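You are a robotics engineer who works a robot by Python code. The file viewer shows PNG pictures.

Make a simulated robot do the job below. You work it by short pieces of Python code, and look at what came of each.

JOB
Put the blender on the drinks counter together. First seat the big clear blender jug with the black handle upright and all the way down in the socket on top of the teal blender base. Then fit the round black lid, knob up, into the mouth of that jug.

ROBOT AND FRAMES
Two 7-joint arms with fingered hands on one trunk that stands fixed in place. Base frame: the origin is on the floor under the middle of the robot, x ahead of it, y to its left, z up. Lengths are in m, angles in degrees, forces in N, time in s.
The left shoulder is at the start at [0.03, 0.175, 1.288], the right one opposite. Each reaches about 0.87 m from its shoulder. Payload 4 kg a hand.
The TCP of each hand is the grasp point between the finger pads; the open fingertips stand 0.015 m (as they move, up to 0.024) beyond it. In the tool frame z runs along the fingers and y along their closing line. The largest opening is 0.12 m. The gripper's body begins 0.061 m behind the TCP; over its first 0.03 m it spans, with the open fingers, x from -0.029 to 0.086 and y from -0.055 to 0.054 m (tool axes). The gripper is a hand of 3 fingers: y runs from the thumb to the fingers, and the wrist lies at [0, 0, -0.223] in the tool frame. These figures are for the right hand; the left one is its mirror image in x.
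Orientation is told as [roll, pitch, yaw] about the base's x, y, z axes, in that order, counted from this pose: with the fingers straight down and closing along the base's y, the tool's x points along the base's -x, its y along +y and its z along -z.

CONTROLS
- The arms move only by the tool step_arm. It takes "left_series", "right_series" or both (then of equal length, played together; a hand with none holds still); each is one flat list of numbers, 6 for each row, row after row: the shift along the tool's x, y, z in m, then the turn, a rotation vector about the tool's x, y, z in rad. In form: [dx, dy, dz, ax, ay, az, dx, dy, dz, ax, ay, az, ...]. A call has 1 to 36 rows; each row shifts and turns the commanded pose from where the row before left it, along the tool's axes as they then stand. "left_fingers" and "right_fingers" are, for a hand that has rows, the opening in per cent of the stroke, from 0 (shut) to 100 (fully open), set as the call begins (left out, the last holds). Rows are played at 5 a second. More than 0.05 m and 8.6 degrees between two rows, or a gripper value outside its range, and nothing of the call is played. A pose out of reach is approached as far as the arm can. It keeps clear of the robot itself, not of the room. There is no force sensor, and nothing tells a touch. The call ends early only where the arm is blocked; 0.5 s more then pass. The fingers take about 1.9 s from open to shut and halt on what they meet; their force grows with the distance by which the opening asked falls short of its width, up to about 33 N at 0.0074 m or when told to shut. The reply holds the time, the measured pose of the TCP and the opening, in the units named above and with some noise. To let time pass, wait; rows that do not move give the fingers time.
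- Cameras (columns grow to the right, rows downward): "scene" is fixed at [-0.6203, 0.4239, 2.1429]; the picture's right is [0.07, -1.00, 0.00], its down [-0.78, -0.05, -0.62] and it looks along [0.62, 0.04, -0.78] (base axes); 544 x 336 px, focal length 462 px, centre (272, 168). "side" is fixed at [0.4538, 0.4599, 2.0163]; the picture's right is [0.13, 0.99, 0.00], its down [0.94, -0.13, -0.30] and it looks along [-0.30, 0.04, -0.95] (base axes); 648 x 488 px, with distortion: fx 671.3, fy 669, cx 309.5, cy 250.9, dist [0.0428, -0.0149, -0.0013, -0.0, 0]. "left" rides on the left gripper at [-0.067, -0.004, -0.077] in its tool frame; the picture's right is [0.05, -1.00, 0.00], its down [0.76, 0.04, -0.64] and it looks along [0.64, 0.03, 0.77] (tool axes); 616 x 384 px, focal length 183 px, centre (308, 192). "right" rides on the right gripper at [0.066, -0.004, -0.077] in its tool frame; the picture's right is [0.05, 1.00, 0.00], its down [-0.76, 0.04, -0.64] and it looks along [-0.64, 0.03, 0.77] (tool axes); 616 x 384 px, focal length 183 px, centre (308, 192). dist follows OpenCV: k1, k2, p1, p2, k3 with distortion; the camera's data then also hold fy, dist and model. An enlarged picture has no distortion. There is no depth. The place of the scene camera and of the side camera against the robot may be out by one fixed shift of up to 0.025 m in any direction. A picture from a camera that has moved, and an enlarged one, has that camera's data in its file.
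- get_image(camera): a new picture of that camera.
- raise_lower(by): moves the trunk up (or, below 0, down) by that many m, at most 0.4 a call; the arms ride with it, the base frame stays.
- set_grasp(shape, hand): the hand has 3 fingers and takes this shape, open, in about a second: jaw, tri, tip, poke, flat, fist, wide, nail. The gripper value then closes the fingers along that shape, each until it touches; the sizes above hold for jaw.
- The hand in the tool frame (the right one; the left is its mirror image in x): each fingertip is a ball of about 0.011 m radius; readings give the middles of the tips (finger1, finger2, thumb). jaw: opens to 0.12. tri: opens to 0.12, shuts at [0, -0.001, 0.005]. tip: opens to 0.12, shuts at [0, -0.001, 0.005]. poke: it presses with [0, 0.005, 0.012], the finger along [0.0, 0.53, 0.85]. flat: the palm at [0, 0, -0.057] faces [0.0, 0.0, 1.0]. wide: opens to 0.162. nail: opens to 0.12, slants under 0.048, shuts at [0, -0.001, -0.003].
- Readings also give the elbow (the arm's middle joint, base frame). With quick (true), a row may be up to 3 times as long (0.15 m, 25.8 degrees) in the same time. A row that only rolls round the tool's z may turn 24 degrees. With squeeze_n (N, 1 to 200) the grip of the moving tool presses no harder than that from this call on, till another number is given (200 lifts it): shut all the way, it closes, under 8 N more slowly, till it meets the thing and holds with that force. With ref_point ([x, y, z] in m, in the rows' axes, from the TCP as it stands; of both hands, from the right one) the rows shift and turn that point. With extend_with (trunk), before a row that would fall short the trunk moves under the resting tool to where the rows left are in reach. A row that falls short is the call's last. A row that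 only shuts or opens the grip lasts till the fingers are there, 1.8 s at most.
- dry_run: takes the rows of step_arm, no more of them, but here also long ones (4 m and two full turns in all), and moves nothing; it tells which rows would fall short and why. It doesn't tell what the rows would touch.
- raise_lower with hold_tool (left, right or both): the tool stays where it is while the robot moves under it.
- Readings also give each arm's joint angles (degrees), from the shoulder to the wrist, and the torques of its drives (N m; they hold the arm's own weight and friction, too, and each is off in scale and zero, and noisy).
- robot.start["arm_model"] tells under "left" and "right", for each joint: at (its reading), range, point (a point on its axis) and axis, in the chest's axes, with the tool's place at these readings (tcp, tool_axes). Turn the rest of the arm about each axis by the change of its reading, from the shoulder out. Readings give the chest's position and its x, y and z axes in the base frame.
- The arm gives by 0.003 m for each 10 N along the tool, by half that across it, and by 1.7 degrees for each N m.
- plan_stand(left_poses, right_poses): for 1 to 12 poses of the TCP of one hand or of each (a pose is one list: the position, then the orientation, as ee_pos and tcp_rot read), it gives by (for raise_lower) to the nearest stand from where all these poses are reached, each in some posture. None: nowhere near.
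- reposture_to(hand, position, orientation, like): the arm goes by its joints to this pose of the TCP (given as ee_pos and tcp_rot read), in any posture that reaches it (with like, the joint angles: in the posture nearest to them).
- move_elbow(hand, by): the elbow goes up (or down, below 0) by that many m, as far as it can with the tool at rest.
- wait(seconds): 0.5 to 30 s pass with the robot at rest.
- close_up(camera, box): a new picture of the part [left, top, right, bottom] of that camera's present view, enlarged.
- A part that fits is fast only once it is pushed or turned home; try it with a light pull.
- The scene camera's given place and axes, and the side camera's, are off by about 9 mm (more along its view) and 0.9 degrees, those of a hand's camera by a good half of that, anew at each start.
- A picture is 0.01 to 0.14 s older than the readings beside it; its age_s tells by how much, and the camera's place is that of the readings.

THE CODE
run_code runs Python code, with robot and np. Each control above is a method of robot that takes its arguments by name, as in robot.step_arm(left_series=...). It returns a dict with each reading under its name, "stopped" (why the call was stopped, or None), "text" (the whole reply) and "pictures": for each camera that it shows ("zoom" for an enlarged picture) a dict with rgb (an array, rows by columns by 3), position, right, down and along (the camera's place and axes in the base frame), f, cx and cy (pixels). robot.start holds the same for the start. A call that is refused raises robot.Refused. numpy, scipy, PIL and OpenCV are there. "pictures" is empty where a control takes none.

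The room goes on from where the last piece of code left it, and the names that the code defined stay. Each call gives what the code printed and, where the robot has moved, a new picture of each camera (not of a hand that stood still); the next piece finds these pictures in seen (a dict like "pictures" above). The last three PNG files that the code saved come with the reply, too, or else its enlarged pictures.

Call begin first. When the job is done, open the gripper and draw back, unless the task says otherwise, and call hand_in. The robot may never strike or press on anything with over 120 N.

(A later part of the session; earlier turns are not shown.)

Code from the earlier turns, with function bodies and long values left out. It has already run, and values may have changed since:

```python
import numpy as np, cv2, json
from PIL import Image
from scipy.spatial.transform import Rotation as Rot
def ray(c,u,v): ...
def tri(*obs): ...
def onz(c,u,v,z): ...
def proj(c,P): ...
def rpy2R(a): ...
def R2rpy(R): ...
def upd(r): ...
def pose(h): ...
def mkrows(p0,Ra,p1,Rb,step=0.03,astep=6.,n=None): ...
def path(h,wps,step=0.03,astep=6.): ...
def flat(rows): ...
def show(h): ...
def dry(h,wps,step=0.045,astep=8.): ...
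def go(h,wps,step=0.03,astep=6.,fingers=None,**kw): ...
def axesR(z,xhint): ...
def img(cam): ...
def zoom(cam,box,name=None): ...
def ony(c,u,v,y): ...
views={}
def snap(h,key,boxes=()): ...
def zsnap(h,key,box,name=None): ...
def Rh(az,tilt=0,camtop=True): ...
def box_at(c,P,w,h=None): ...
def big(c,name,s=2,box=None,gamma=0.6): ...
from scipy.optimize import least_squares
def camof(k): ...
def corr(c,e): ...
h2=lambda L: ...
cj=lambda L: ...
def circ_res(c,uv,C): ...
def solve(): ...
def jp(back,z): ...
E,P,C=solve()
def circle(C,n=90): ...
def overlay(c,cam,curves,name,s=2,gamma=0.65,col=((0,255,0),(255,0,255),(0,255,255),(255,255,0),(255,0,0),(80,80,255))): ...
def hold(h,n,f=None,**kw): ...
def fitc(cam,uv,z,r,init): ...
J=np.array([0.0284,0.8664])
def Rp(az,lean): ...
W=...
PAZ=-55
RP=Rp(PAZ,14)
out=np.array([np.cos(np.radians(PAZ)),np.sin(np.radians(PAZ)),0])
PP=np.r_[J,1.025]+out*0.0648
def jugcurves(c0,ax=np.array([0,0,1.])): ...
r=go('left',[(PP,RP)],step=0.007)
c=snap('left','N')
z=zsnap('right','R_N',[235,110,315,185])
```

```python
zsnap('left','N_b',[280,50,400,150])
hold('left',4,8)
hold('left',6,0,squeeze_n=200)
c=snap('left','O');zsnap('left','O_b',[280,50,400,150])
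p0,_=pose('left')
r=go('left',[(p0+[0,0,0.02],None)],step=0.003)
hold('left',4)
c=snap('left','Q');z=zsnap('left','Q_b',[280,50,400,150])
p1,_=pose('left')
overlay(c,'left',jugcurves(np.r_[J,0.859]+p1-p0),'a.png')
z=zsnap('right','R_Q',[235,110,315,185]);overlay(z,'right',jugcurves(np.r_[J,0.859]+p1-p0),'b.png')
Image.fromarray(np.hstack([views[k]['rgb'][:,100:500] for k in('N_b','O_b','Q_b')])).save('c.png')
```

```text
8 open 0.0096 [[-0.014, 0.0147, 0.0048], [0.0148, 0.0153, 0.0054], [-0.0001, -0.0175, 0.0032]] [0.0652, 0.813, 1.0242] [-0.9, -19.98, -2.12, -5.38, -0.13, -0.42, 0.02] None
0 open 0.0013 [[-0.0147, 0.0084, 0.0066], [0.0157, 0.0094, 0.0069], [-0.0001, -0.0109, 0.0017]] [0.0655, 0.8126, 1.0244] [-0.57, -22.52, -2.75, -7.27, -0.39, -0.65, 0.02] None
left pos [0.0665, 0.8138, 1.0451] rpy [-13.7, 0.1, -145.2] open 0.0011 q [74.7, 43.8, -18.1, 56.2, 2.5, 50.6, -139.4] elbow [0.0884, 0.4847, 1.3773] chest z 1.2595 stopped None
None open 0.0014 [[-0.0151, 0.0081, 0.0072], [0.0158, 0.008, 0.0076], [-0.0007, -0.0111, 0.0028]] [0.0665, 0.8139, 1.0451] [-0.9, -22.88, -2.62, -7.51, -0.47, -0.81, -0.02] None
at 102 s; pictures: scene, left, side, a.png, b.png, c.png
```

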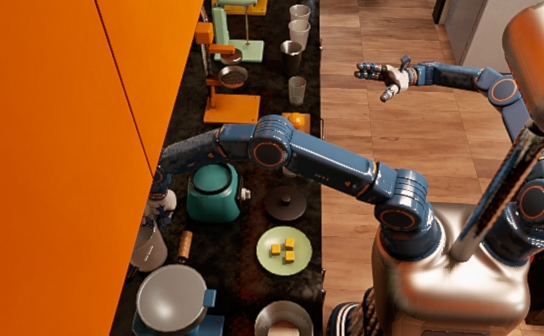

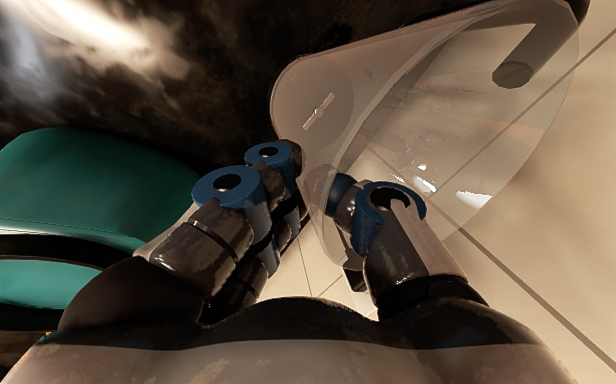

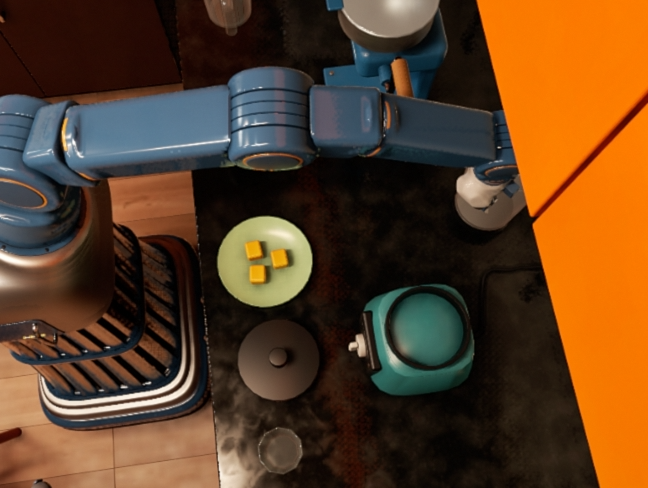

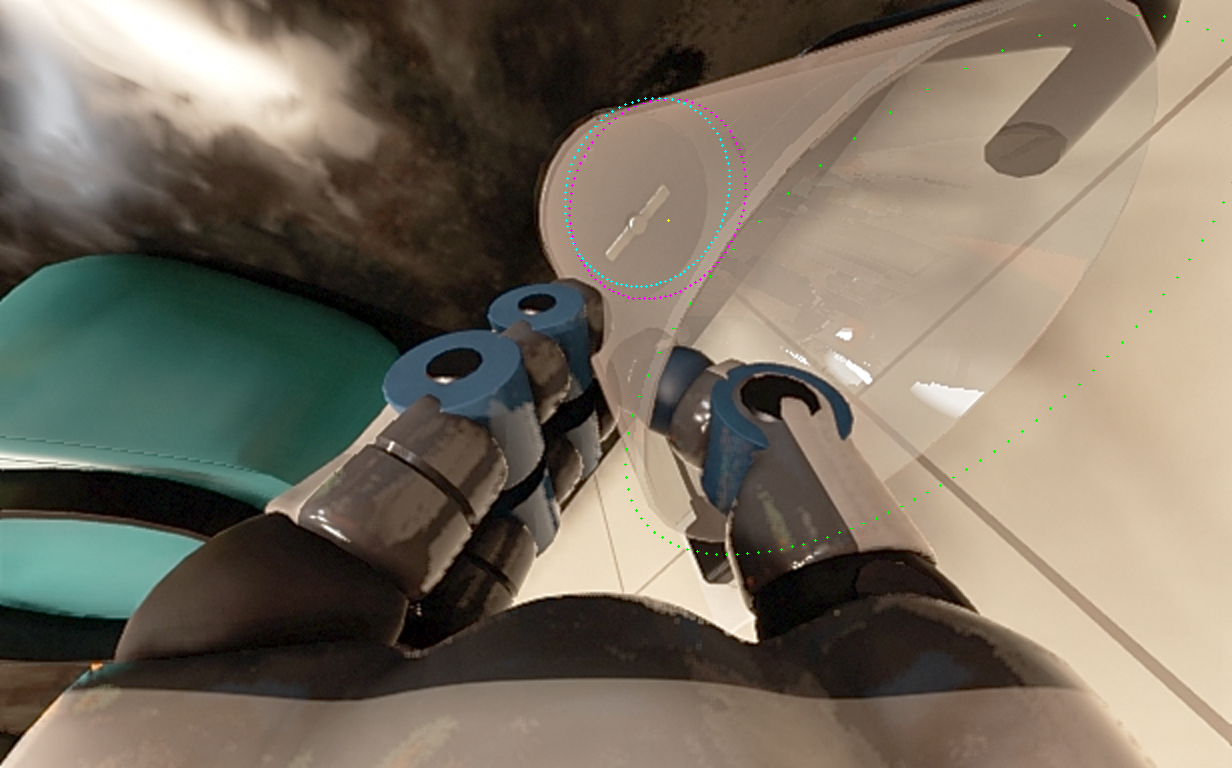

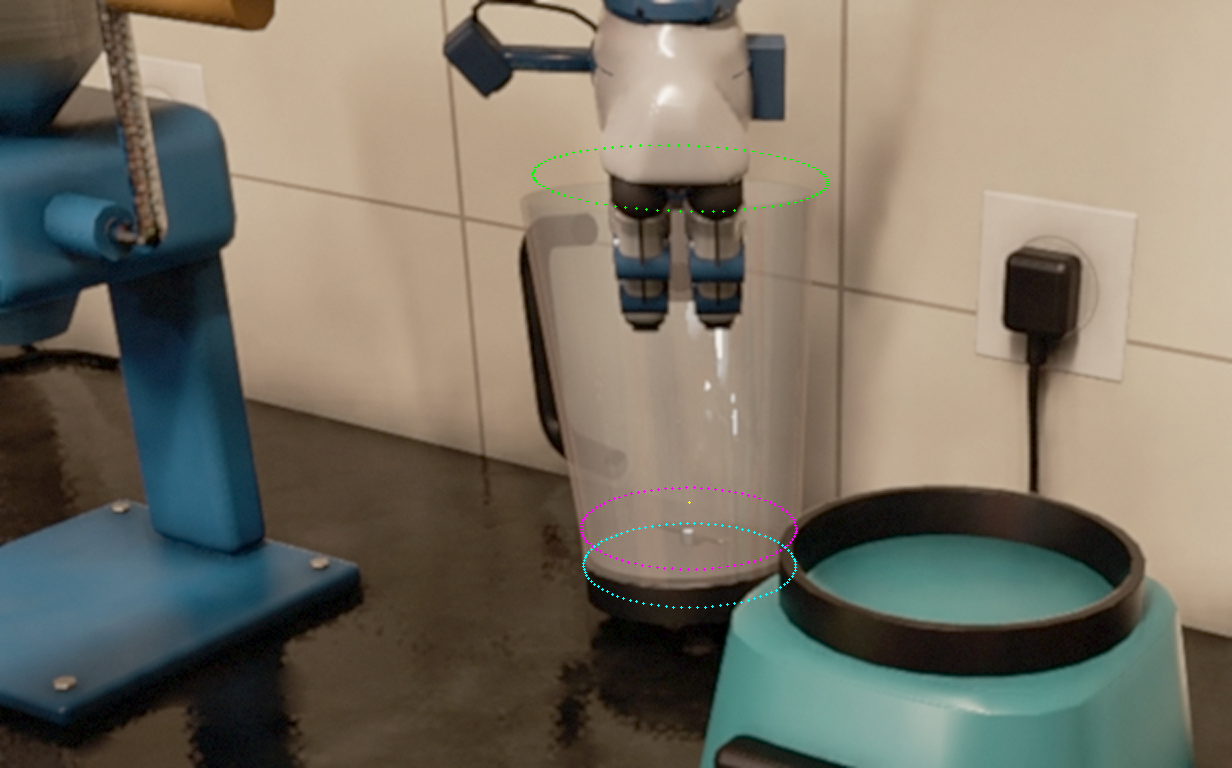

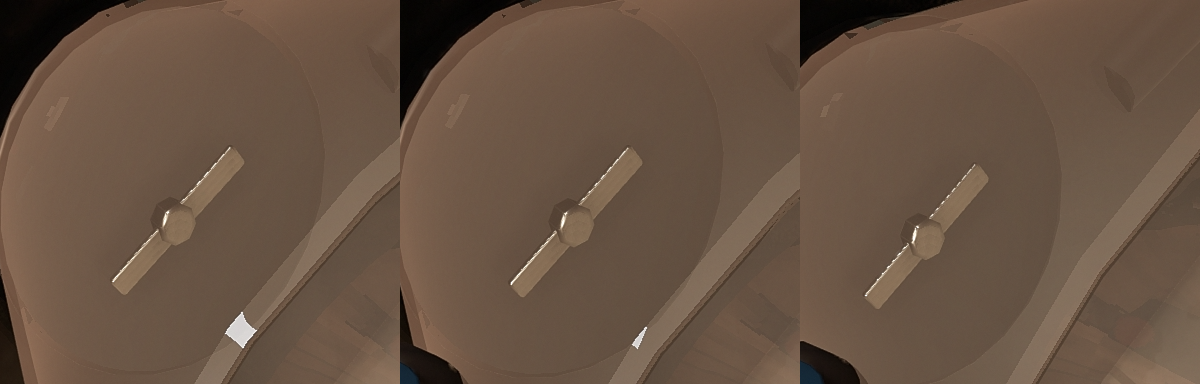

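```python
HEND=np.array([0.0655,0,0.1716]);BL=np.array([0,0,0.0331])
def jug_fit(obs,x0,verbose=True):
    # x: foot centre (3), rotvec (3); jug x axis toward the handle
    t=np.linspace(0,2*np.pi,721)
    def ring(h,rr): return np.c_[rr*np.cos(t),rr*np.sin(t),np.full(len(t),h)]
    RING={'rim':ring(0.1921,0.0668),'bot':ring(0.0202,0.0541),'foot':ring(0,0.054)}
    def f(x):
        R=Rot.from_rotvec(x[3:]).as_matrix();res=[]
        for key,name,uv,w in obs:
            c=corr(views[key],E[camof(key)])
            if name in RING:
                q=proj(c,RING[name]@R.T+x[:3])
                for p in uv:
                    d=np.linalg.norm(q[:-1]-p,axis=1);i=d.argmin();tt=q[i+1]-q[i];tt/=np.linalg.norm(tt)
                    res.append(w*((p-q[i])@np.array([-tt[1],tt[0]])))
            else:
                res+=list(w*(proj(c,R@{'hend':HEND,'blade':BL}[name]+x[:3])[0]-uv))
        return np.array(res)
    s=least_squares(f,x0,x_scale=[.01]*3+[.05]*3,loss='soft_l1',diff_step=None)
    R=Rot.from_rotvec(s.x[3:]).as_matrix()
    if verbose:print('foot',s.x[:3],'axis',R[:,2],'tilt',np.degrees(np.arccos(R[2,2])).round(1),'tilt az',np.degrees(np.arctan2(R[1,2],R[0,2])).round(0),'handle az',np.degrees(np.arctan2(R[1,0],R[0,0])).round(0),'lowest z',(s.x[2]-0.054*np.sqrt(1-R[2,2]**2)).round(4),'res',np.round(s.fun,1))
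    return s.x
def in_tool(x,key):
    c=views[key];R=Rot.from_rotvec(x[3:]).as_matrix()
    print('TCP in jug frame',R.T@(c['tp']-x[:3]),'jug axis in tool',c['tR'].T@R[:,2])
    return c['tR'].T@(x[:3]-c['tp']),c['tR'].T@R
xN=jug_fit([('N','blade',(330,107.5),1),('N','hend',(540,77),1),('N','rim',h2([(1231,70),(1214,200),(1140,298),(1040,400),(835,135),(700,270),(940,55),(1190,12)]),1),('N','bot',h2([(567,205),(590,135),(640,100)]),1),('R_N','blade',(340.5,273),.5)],np.r_[J,.859,0,0,3.0]);in_tool(xN,'N')
xQ=jug_fit([('Q','blade',(318.5,111),1),('Q','hend',(512,74.5),1),('Q','rim',h2([(1158,100),(1143,170),(1060,315),(960,430),(775,172),(695,280),(900,60),(1135,12)]),1),('Q','bot',h2([(539,205),(560,145),(598,112)]),1),('R_Q','blade',(344,266.5),.5),('R_Q','bot',h2([(680,590),(584,562)]),.5)],xN);in_tool(xQ,'Q')
```

```text
foot [0.0259 0.866  0.8585] axis [-0.0048  0.0019  1.    ] tilt 0.3 tilt az 159.0 handle az 167.0 lowest z 0.8583 res [ 1.9  0.8  0.3  0.  -0.4  4.3 -0.1 -0.1 -1.8  0.1  1.6 -0.  -0.8  0.1
 -0.6  0.3 -1.1]
TCP in jug frame [-0.0503  0.042   0.1641] jug axis in tool [ 0.0024 -0.2477 -0.9688]
foot [0.0427 0.8527 0.8737] axis [-0.0888  0.0736  0.9933] tilt 6.6 tilt az 140.0 handle az 165.0 lowest z 0.8674 res [ 0.   0.5  1.5  0.  -0.6  0.5  0.5  3.2 -0.1 -0.4  0.2  0.2 -0.2 -0.1
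  0.1  1.  -1.7  1.5  0.4]
TCP in jug frame [-0.0505  0.0397  0.1653] jug axis in tool [-0.0292 -0.3432 -0.9388]
at 102 s; pictures: none, as the robot has not moved
```

```python
def rot_to_up(ax,gain=1.):
    v=np.cross(ax,[0,0,1.]);s=np.linalg.norm(v)
    return Rot.from_rotvec(v/s*np.arcsin(s)*gain).as_matrix()
axQ=Rot.from_rotvec(xQ[3:]).as_matrix()[:,2]
p,R=pose('left')
r=go('left',[(p+[0,0,0.004],rot_to_up(axQ,1.3)@R)],step=0.003,astep=1.2)
hold('left',3)
snap('left','T');zsnap('left','T_b',[260,50,380,150])
upd(robot.wait(seconds=4))
c=snap('left','T2');zsnap('left','T2_b',[260,50,380,150])
big(c,'a.png',2,None,0.7)
z=zsnap('right','R_T',[235,110,315,185]);big(z,'b.png',2,None,0.7)
Image.fromarray(np.hstack([views[k]['rgb'] for k in('T_b','T2_b')])).save('c.png')
```

```text
left pos [0.0655, 0.8137, 1.0472] rpy [-22.2, -2.3, -145.1] open 0.0013 q [66.0, 42.0, -27.6, 64.1, -1.8, 42.1, -133.3] elbow [0.1122, 0.471, 1.3872] chest z 1.257 stopped None
None open 0.0013 [[-0.0157, 0.0084, 0.0067], [0.0158, 0.008, 0.0076], [0.0001, -0.0121, 0.0035]] [0.0654, 0.8138, 1.0472] [-1.21, -21.92, -3.78, -7.17, -0.69, -0.96, 0.03] None
at 109 s; pictures: scene, left, side, a.png, b.png, c.png
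```

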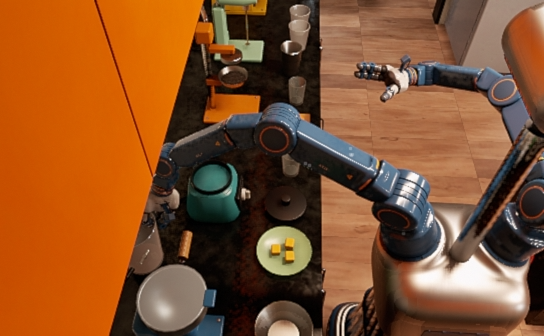

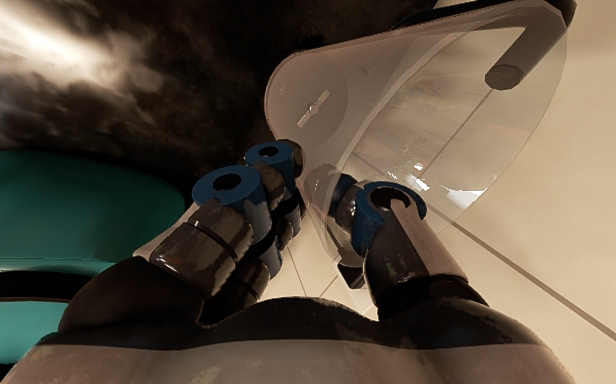

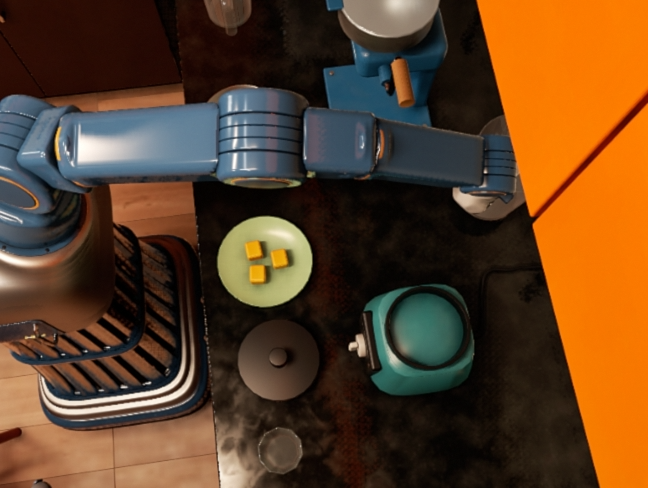

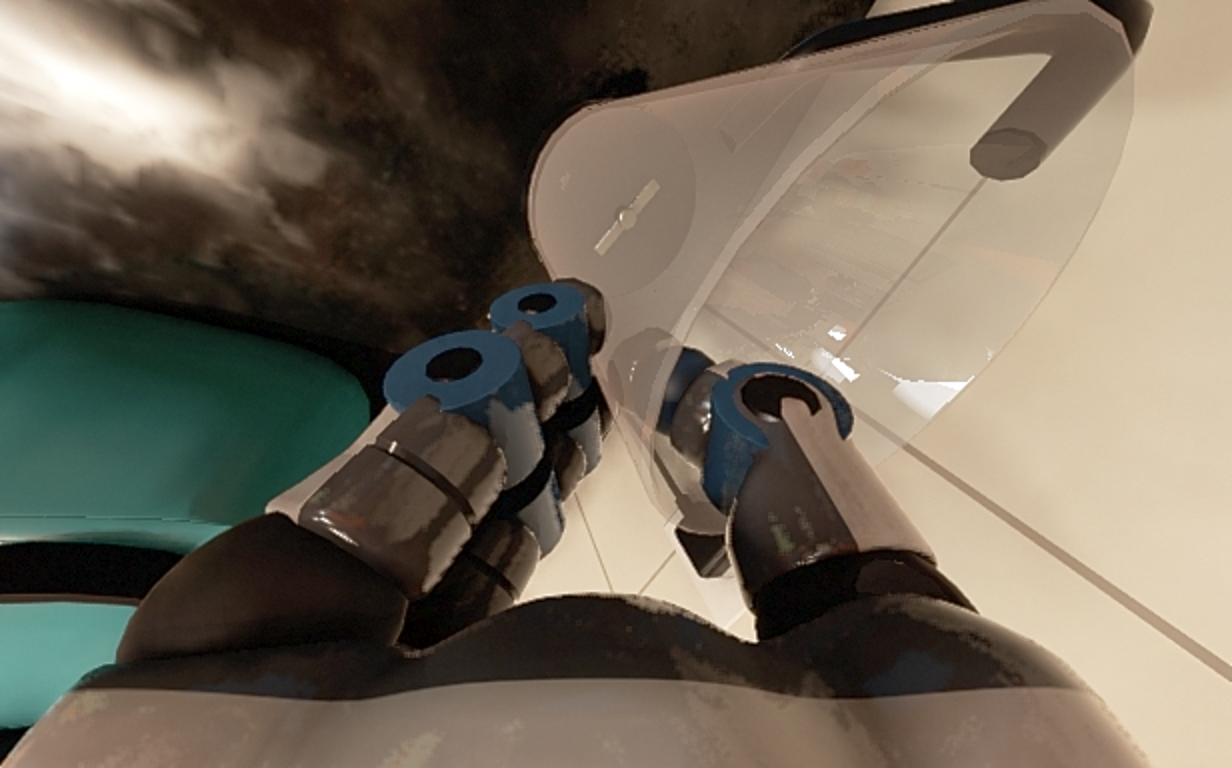

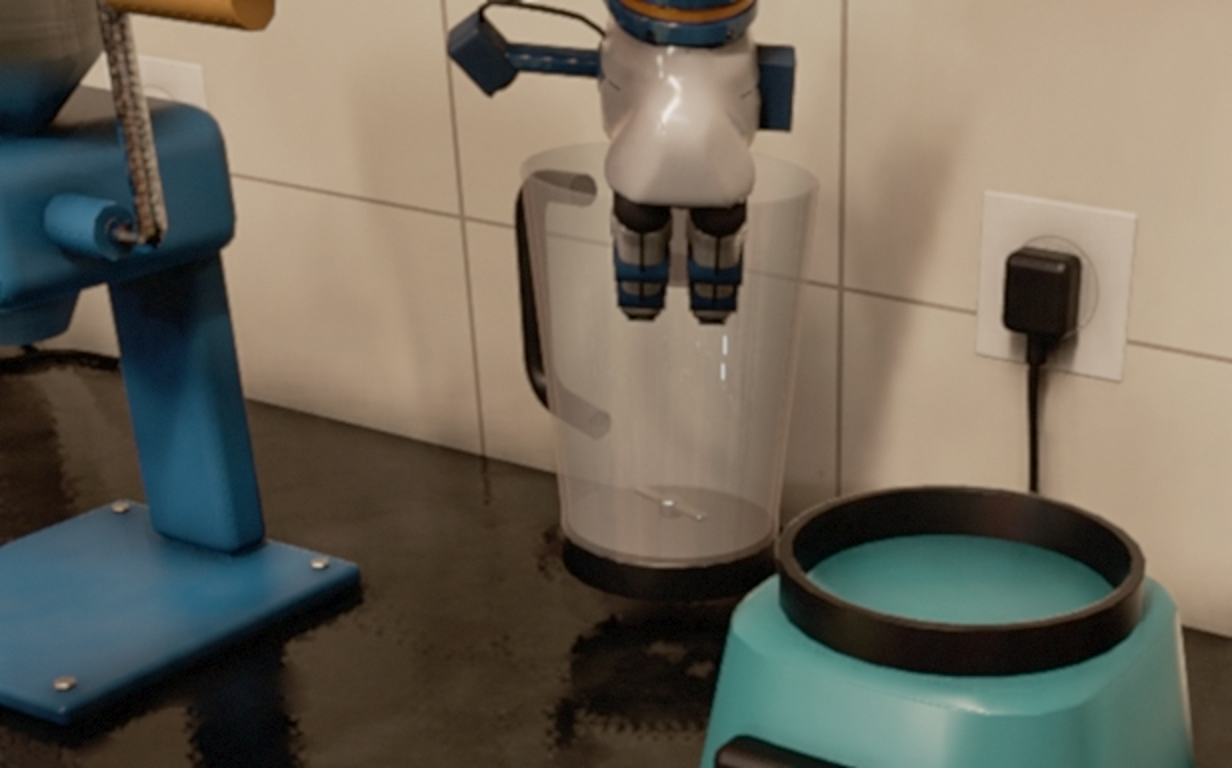

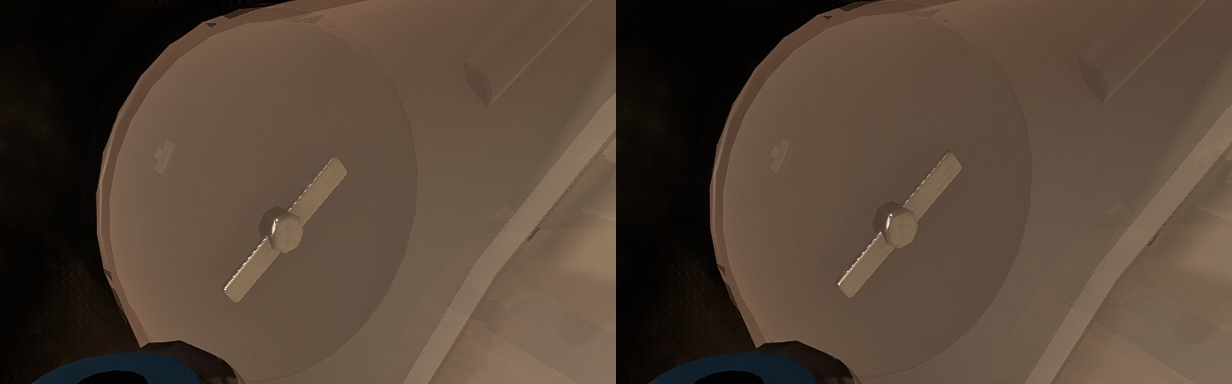

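```python
xT=jug_fit([('T2','blade',(313.5,108),1),('T2','hend',(503.5,77),1),('T2','rim',h2([(1135,80),(1122,160),(1040,305),(955,405),(770,190),(695,295),(890,75),(1115,18)]),1),('T2','bot',h2([(528,200),(548,138),(590,105)]),1),('R_T','blade',(334,253),.5),('R_T','bot',h2([(670,568),(561,530)]),.5),('R_T','rim',h2([(520,168),(819,185)]),.5)],xQ)
ft,Rt=in_tool(xT,'T2')
SOCK=np.array([0.2703,0.6875])
p,R=pose('left')
Rup=rot_to_up(R@Rt[:,2])@R
def tcp_for(foot,Rtool): return np.array(foot)-Rtool@ft
for dy in (0,-20,20):
    Rd=Rot.from_euler('z',dy,degrees=True).as_matrix()@Rup
    print(dy,tcp_for([*SOCK,1.04],Rd),tcp_for([*SOCK,1.04],Rd)-0.223*Rd[:,2])
Wc=[(tcp_for([0.05,0.85,0.97],Rup),Rup),(tcp_for([0.08,0.82,1.05],Rup),Rup),(tcp_for([*SOCK,1.05],Rup),Rup),(tcp_for([*SOCK,0.99],Rup),Rup)]
dry('left',Wc)
```

```text
foot [0.021  0.8612 0.8845] axis [0.0245 0.0232 0.9994] tilt 1.9 tilt az 44.0 handle az 164.0 lowest z 0.8826 res [ 0.1  0.8  1.1  0.1 -0.7  0.8  0.4  1.6 -0.3 -0.2  0.1  0.3 -0.2  0.3
 -0.6  0.3 -3.1  2.1  1.   1.7  1.3]
TCP in jug frame [-0.0532  0.0377  0.1626] jug axis in tool [-0.005  -0.3809 -0.9246]
0 [0.3107 0.6363 1.2026] [0.3602 0.5672 1.4088]
-20 [0.2908 0.6255 1.2026] [0.3136 0.5437 1.4088]
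20 [0.3258 0.6532 1.2026] [0.3959 0.6052 1.4088]
every row is in reach
left fingertips at the last pose, as now bent (base frame): [[0.302, 0.624, 1.143], [0.327, 0.641, 1.142], [0.305, 0.646, 1.154]]
at 109 s; pictures: scene, side
```

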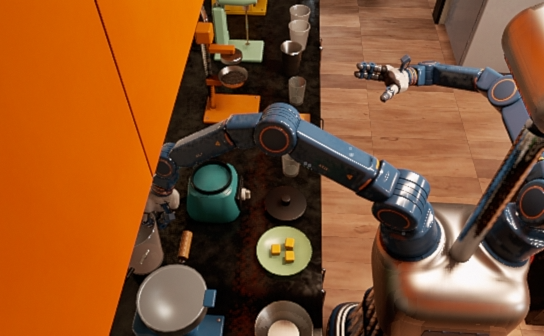

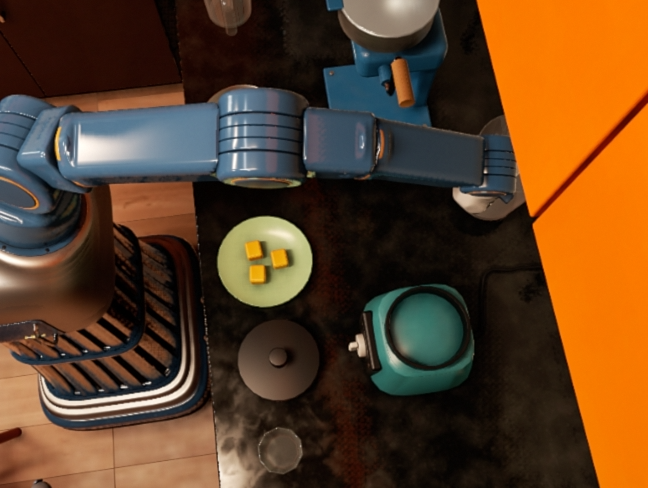

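```python
def go_smooth(h,wps,vmax=0.014,**kw):
    p,R=pose(h);Ps=[p];Rs=[R]
    for a,b in wps: Ps.append(np.array(a,float));Rs.append(Rs[-1] if b is None else b)
    from scipy.spatial.transform import Slerp
    d=np.r_[0,np.cumsum([max(np.linalg.norm(Ps[i+1]-Ps[i]),0.2*np.linalg.norm(Rot.from_matrix(Rs[i].T@Rs[i+1]).as_rotvec()),1e-6) for i in range(len(wps))])]
    n=min(36,int(np.ceil(d[-1]/vmax))+4)
    v=np.minimum(1,np.minimum(np.arange(1,n+1),np.arange(n,0,-1))/5.);s=np.clip(np.cumsum(v)/v.sum()*d[-1],0,d[-1])
    sl=Slerp(d,Rot.from_matrix(Rs));rows=[];Ps=np.array(Ps)
    for si in s:
        p1=np.array([np.interp(si,d,Ps[:,k]) for k in range(3)]);R1=sl(si).as_matrix()
        rows+=mkrows(p,R,p1,R1,n=1);p,R=p1,R1
    a={h+'_series':flat(rows)};a.update(kw);r=upd(robot.step_arm(**a));show(h);return r
r=go_smooth('left',Wc[:3])
hold('left',3)
c=snap('left','U');big(c,'a.png',2,None,0.7)
cr=img('right');z=zsnap('right','R_U',box_at(cr,[*SOCK,1.12],150,110));big(z,'b.png',2,None,0.7)
zsnap('side','S_U',[360,250,520,400],'c.png')
```

```text
left pos [0.3122, 0.6367, 1.2125] rpy [-22.8, -0.3, -145.0] open 0.0015 q [19.9, 22.4, -33.0, 79.9, -26.2, 62.5, -92.8] elbow [0.1691, 0.34, 1.5141] chest z 1.2585 stopped None
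None open 0.0015 [[-0.0157, 0.0084, 0.0067], [0.0147, 0.0092, 0.0068], [-0.0004, -0.0111, 0.0021]] [0.3119, 0.6369, 1.2123] [-3.98, -14.31, -1.23, -7.28, -1.1, -0.12, 0.01] None
at 117 s; pictures: scene, left, side, a.png, b.png, c.png
```

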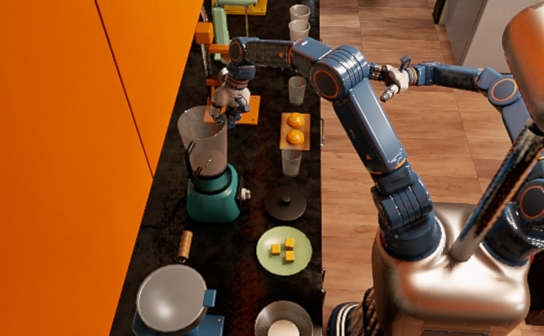

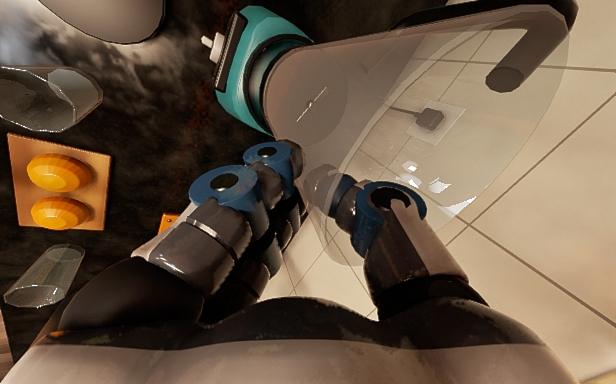

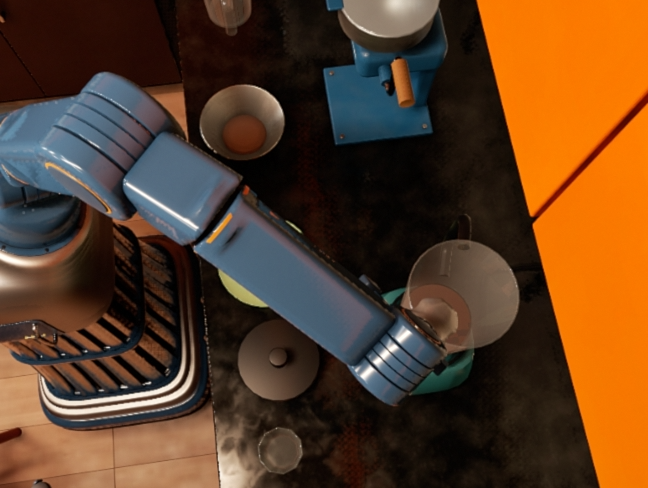

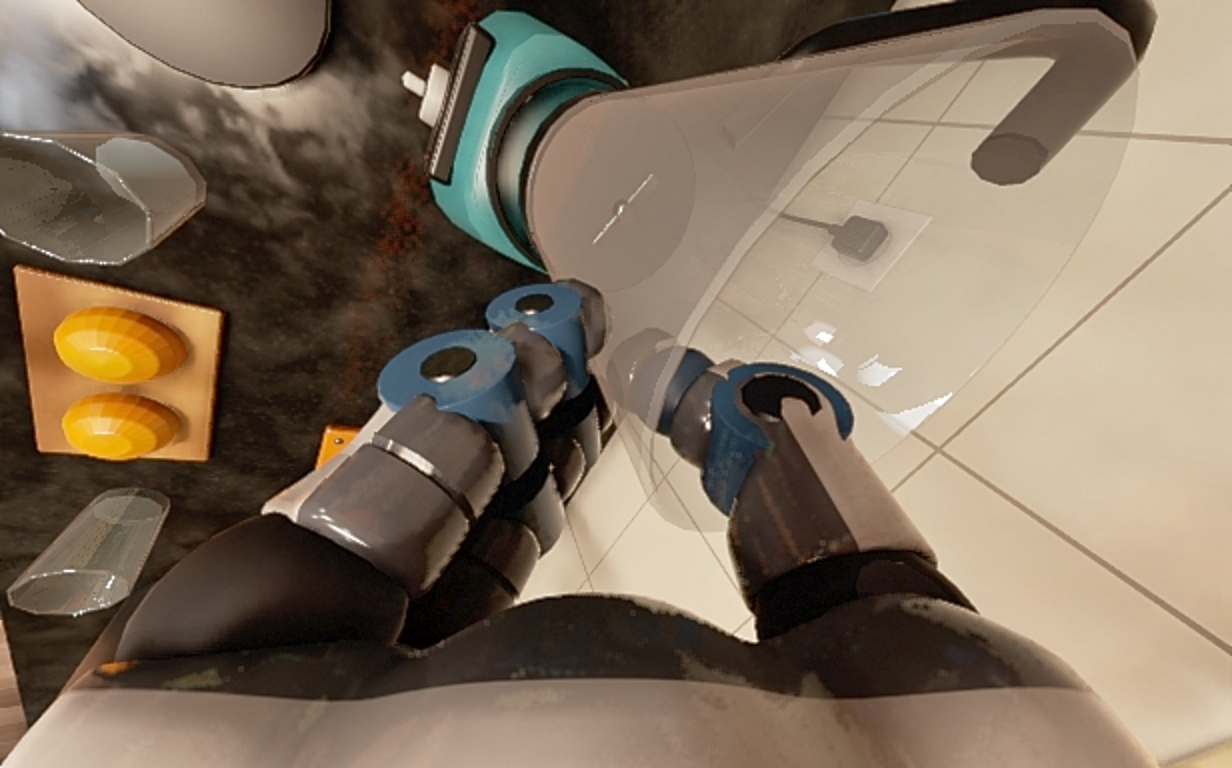

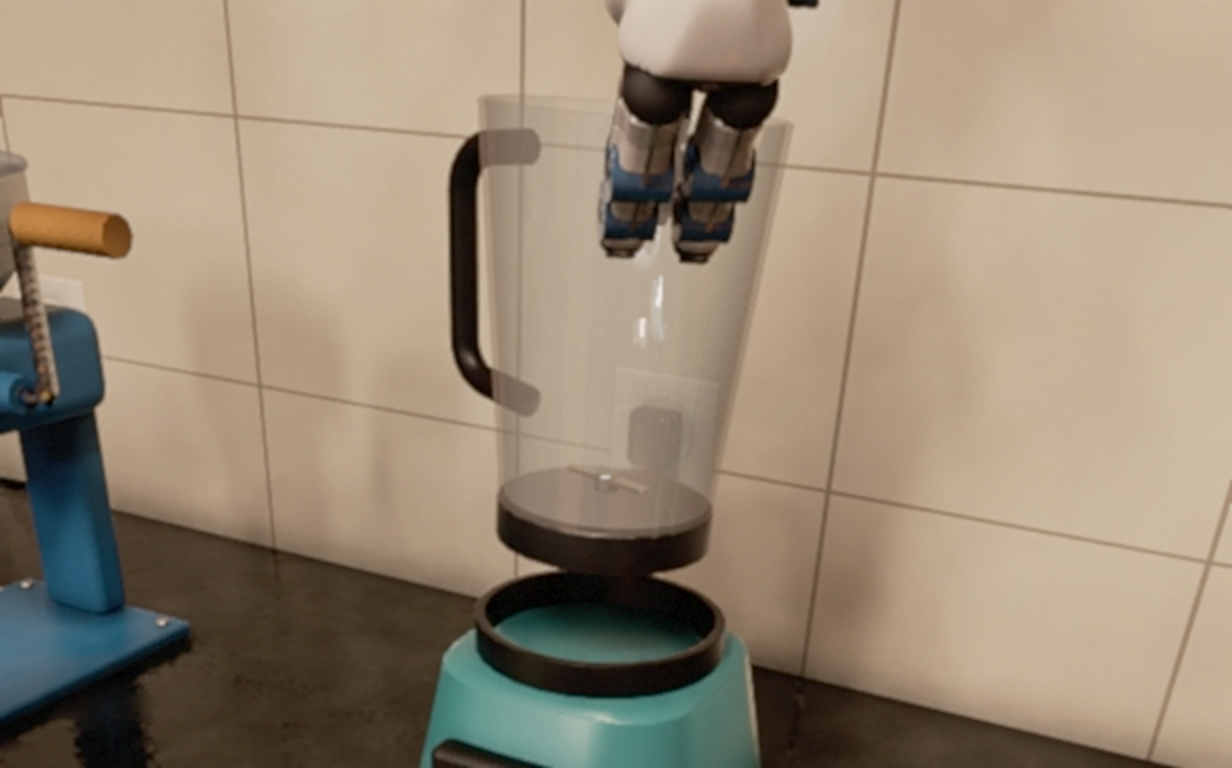

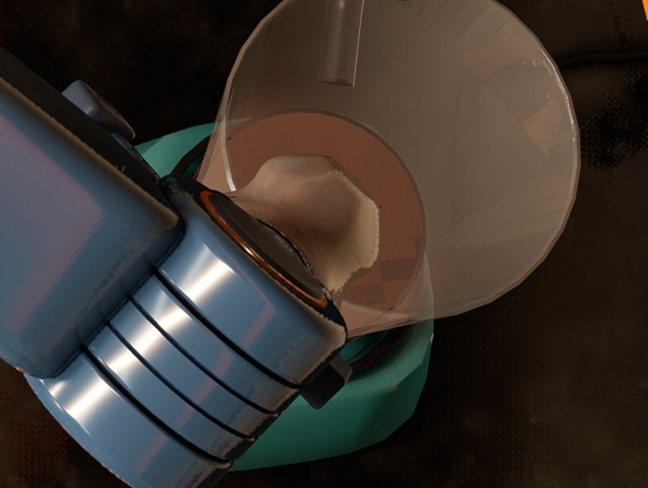

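```python
x0=np.r_[SOCK,1.05,xT[3:]]
xU=jug_fit([('U','blade',(311,104.5),1),('U','hend',(504,79.5),1),('U','rim',h2([(1137,85),(1122,165),(1040,308),(960,405),(770,195),(695,300),(1115,28)]),1),('U','bot',h2([(526,195),(546,130),(590,96)]),1),('R_U','blade',(302.5,239.5),.7),('R_U','hend',(267,73),.3),('R_U','bot',h2([(498,497),(713,513),(600,538)]),.7),('R_U','rim',h2([(479,97),(794,121)]),.7)],x0)
ft,Rt=in_tool(xU,'U')
def jc(x): return jugcurves(x[:3],Rot.from_rotvec(x[3:]).as_matrix()[:,2])
overlay(views['R_U'],'right',jc(xU)+[circle(C['sock_out']),circle(C['sock_in'])],'a.png')
z=zsnap('left','U_b',[220,10,380,150]);overlay(z,'left',jc(xU)+[circle(C['sock_out']),circle(C['sock_in'])],'b.png')
```

```text
foot [0.2695 0.6856 1.0483] axis [0.0313 0.0092 0.9995] tilt 1.9 tilt az 16.0 handle az 163.0 lowest z 1.0465 res [ 2.3  1.   0.8  0.1 -0.4  0.7  1.9  5.3  0.5 -1.3 -0.1 -0.   0.3 -1.1
  1.4 -2.2 -0.1 -0.7  0.5 -0.4  1.2  3.1 -0.2]
TCP in jug frame [-0.05    0.0375  0.1648] jug axis in tool [ 0.0256 -0.3778 -0.9256]
at 117 s; pictures: a.png, b.png
```

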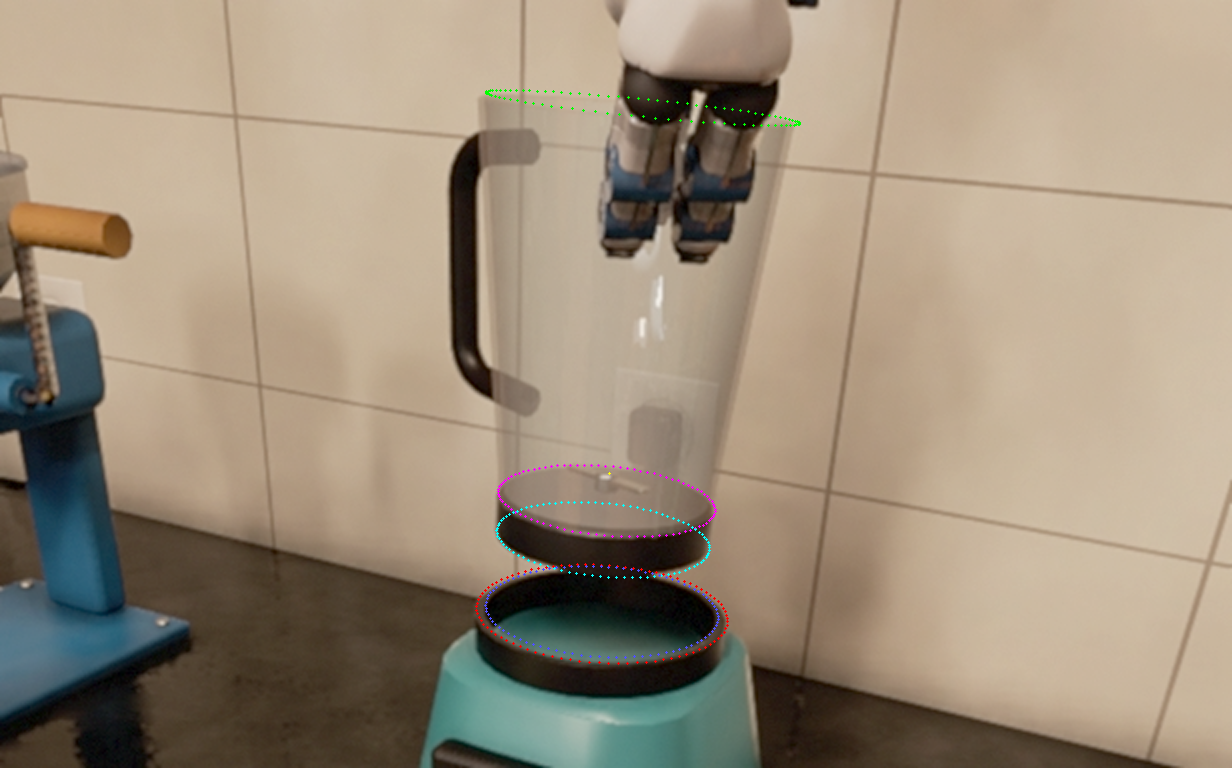

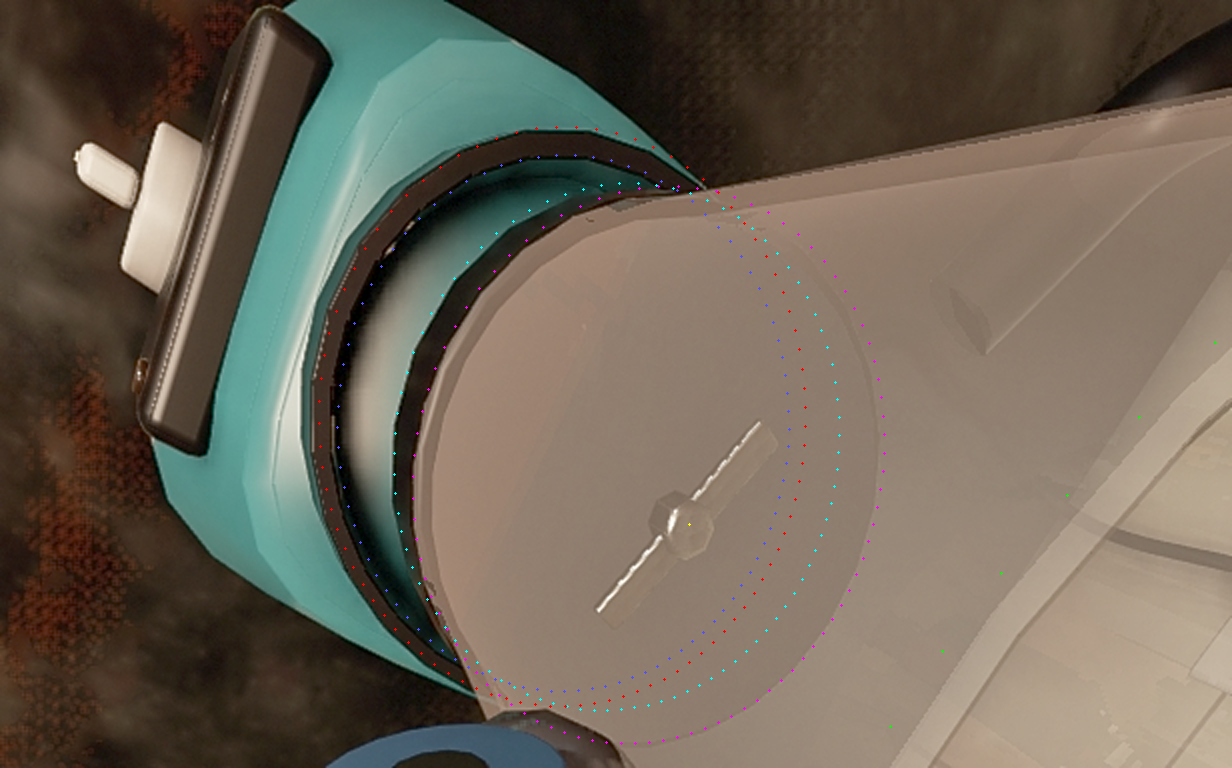

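```python
p,R=pose('left')
Rup=rot_to_up(R@Rt[:,2],0.8)@R
ST=np.array([0.2706,0.6868])
r=go_smooth('left',[(tcp_for([*ST,1.016],Rup),Rup)],vmax=0.005)
hold('left',2)
p,R=pose('left')
xp=np.r_[p+R@ft,Rot.from_matrix(R@Rt).as_rotvec()];print(xp)
c=snap('left','V')
z=zsnap('left','V_b',[220,10,380,150]);overlay(z,'left',jc(xp)+[circle(C['sock_out']),circle(C['sock_in'])],'b.png')
z=zsnap('right','R_V',box_at(cr,[*SOCK,1.04],80,55));overlay(z,'right',jc(xp)+[circle(C['sock_out']),circle(C['sock_in'])],'a.png')
```

```text
left pos [0.3097, 0.6364, 1.1789] rpy [-22.3, 1.3, -145.0] open 0.0017 q [21.0, 23.2, -33.0, 84.5, -26.3, 55.7, -90.8] elbow [0.1725, 0.3462, 1.506] chest z 1.2585 stopped None
None open 0.0017 [[-0.0157, 0.0084, 0.0067], [0.0147, 0.0092, 0.0068], [-0.0004, -0.0111, 0.0021]] [0.3097, 0.6363, 1.179] [-3.57, -15.06, -1.24, -7.13, -1.01, -0.21, 0.01] None
[0.2719 0.6865 1.0143 0.0048 0.0011 2.8526]
at 120 s; pictures: scene, left, side, b.png, a.png
```

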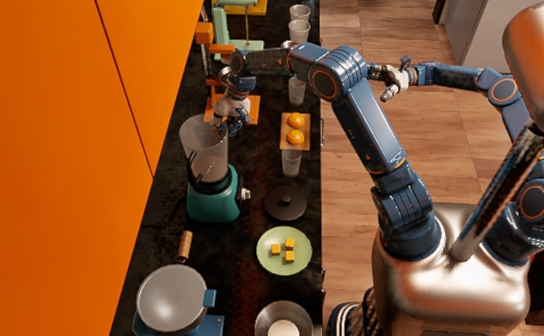

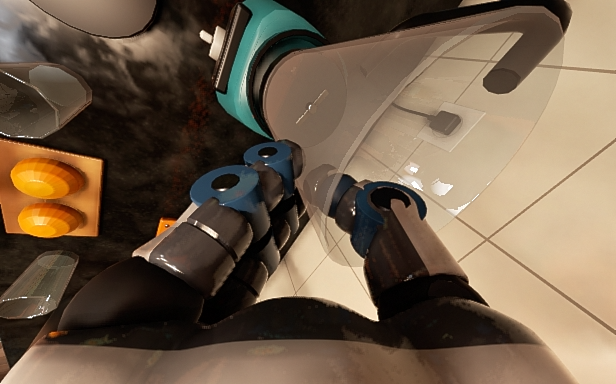

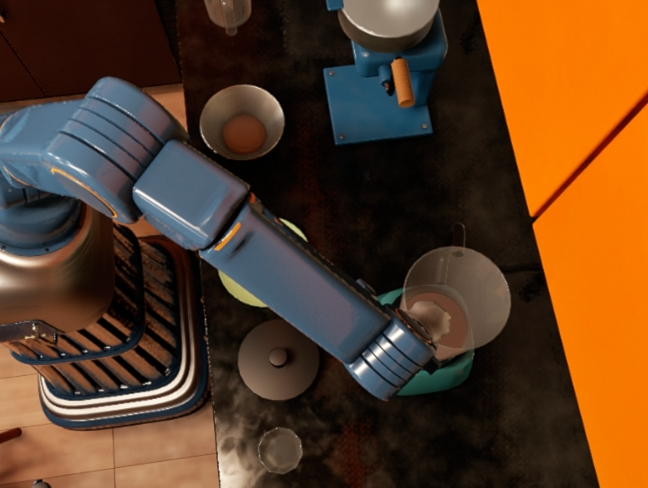

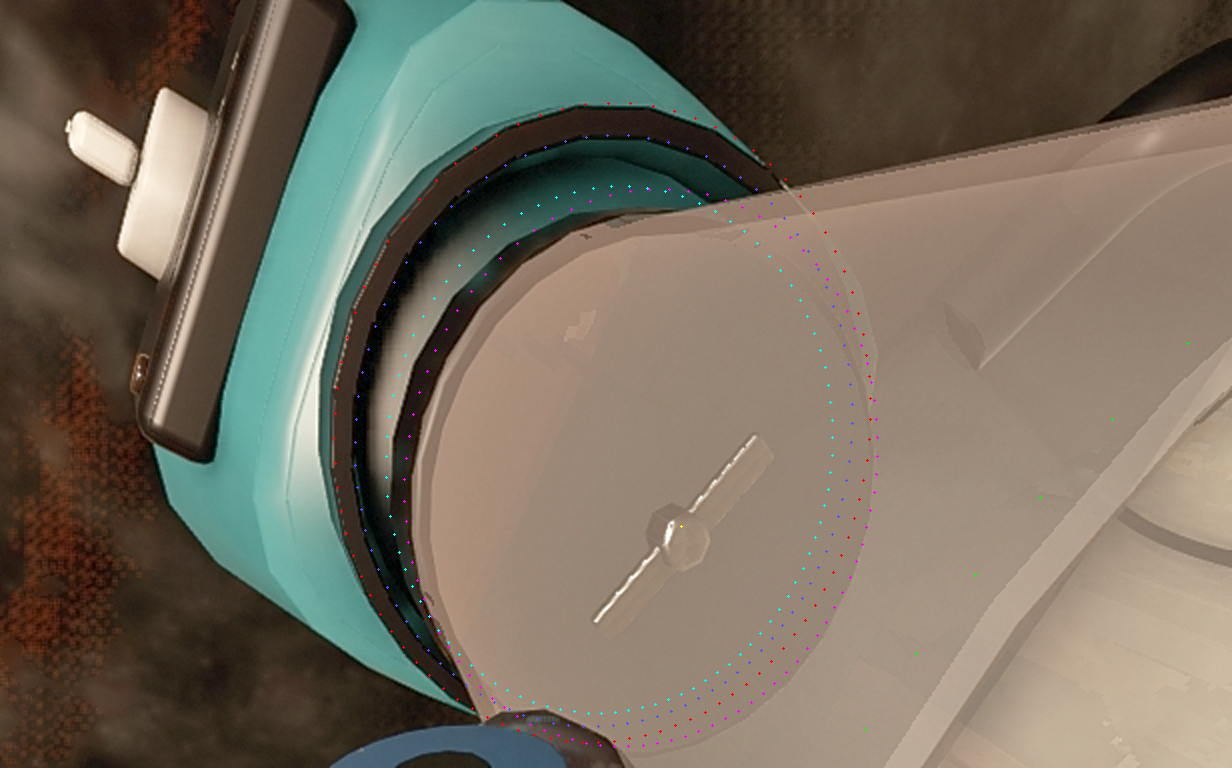

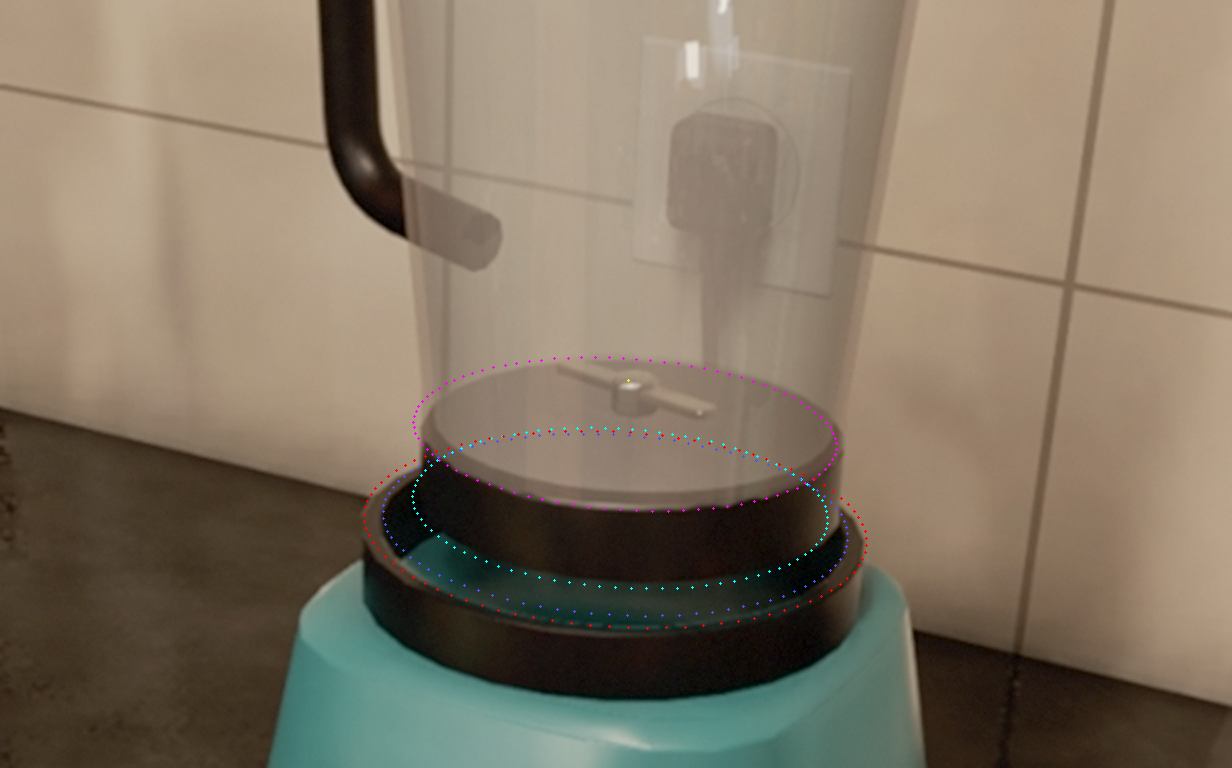

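```python
xV=jug_fit([('V_b','blade',h2([(684,542)])[0],.5),('V','hend',(501,80),1),('V_b','bot',h2([(412,490),(450,350),(540,250),(630,218),(874,470)]),.5),('R_V','blade',(317,191),.5),('R_V','bot',h2([(421,428),(844,447),(630,508)]),.5)],xp)
ft,Rt=in_tool(xV,'V')
d=np.r_[np.array([0.2705,0.6872])-xV[:2],0];print(d)
p,R=pose('left')
r=go('left',[(p+d,None)],step=0.002)
p,R=pose('left')
r=go('left',[(p+[0,0,-0.014],None)],step=0.002)
hold('left',2)
p,R=pose('left')
xp=np.r_[p+R@ft,Rot.from_matrix(R@Rt).as_rotvec()];print(xp)
z=zsnap('left','W_b',[220,10,380,150]);overlay(z,'left',jc(xp)+[circle(C['sock_out']),circle(C['sock_in'])],'b.png')
z=zsnap('right','R_W',box_at(cr,[*SOCK,1.04],80,55));overlay(z,'right',jc(xp)+[circle(C['sock_out']),circle(C['sock_in'])],'a.png')
```

```text
foot [0.2746 0.6889 1.0136] axis [-0.0249  0.0008  0.9997] tilt 1.4 tilt az 178.0 handle az 162.0 lowest z 1.0123 res [ 0.1 -0.7  0.   0.  -0.1  0.2 -0.1 -1.3 -0.1  1.1 -0.1  1.1 -0.8 -0. ]
TCP in jug frame [-0.0534  0.0382  0.1644] jug axis in tool [ 0.0027 -0.3932 -0.9195]
[-0.0041 -0.0017  0.    ]
left pos [0.3051, 0.6346, 1.179] rpy [-22.3, 1.3, -145.0] open 0.0017 q [20.8, 22.4, -33.2, 85.8, -26.8, 55.2, -90.6] elbow [0.1651, 0.3455, 1.5122] chest z 1.2585 stopped None
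left pos [0.3047, 0.6345, 1.1664] rpy [-22.3, 1.3, -145.0] open 0.0017 q [21.4, 23.5, -33.1, 86.9, -26.8, 53.2, -89.8] elbow [0.1742, 0.3459, 1.5085] chest z 1.2585 stopped None
None open 0.0017 [[-0.0157, 0.0084, 0.0067], [0.0147, 0.0092, 0.0068], [-0.0004, -0.0111, 0.0021]] [0.3048, 0.6346, 1.1666] [-3.73, -14.38, -1.32, -6.86, -0.99, -0.18, -0.01] None
[ 0.2697  0.6872  1.0012 -0.0354 -0.0044  2.8311]
at 123 s; pictures: scene, left, side, b.png, a.png
```

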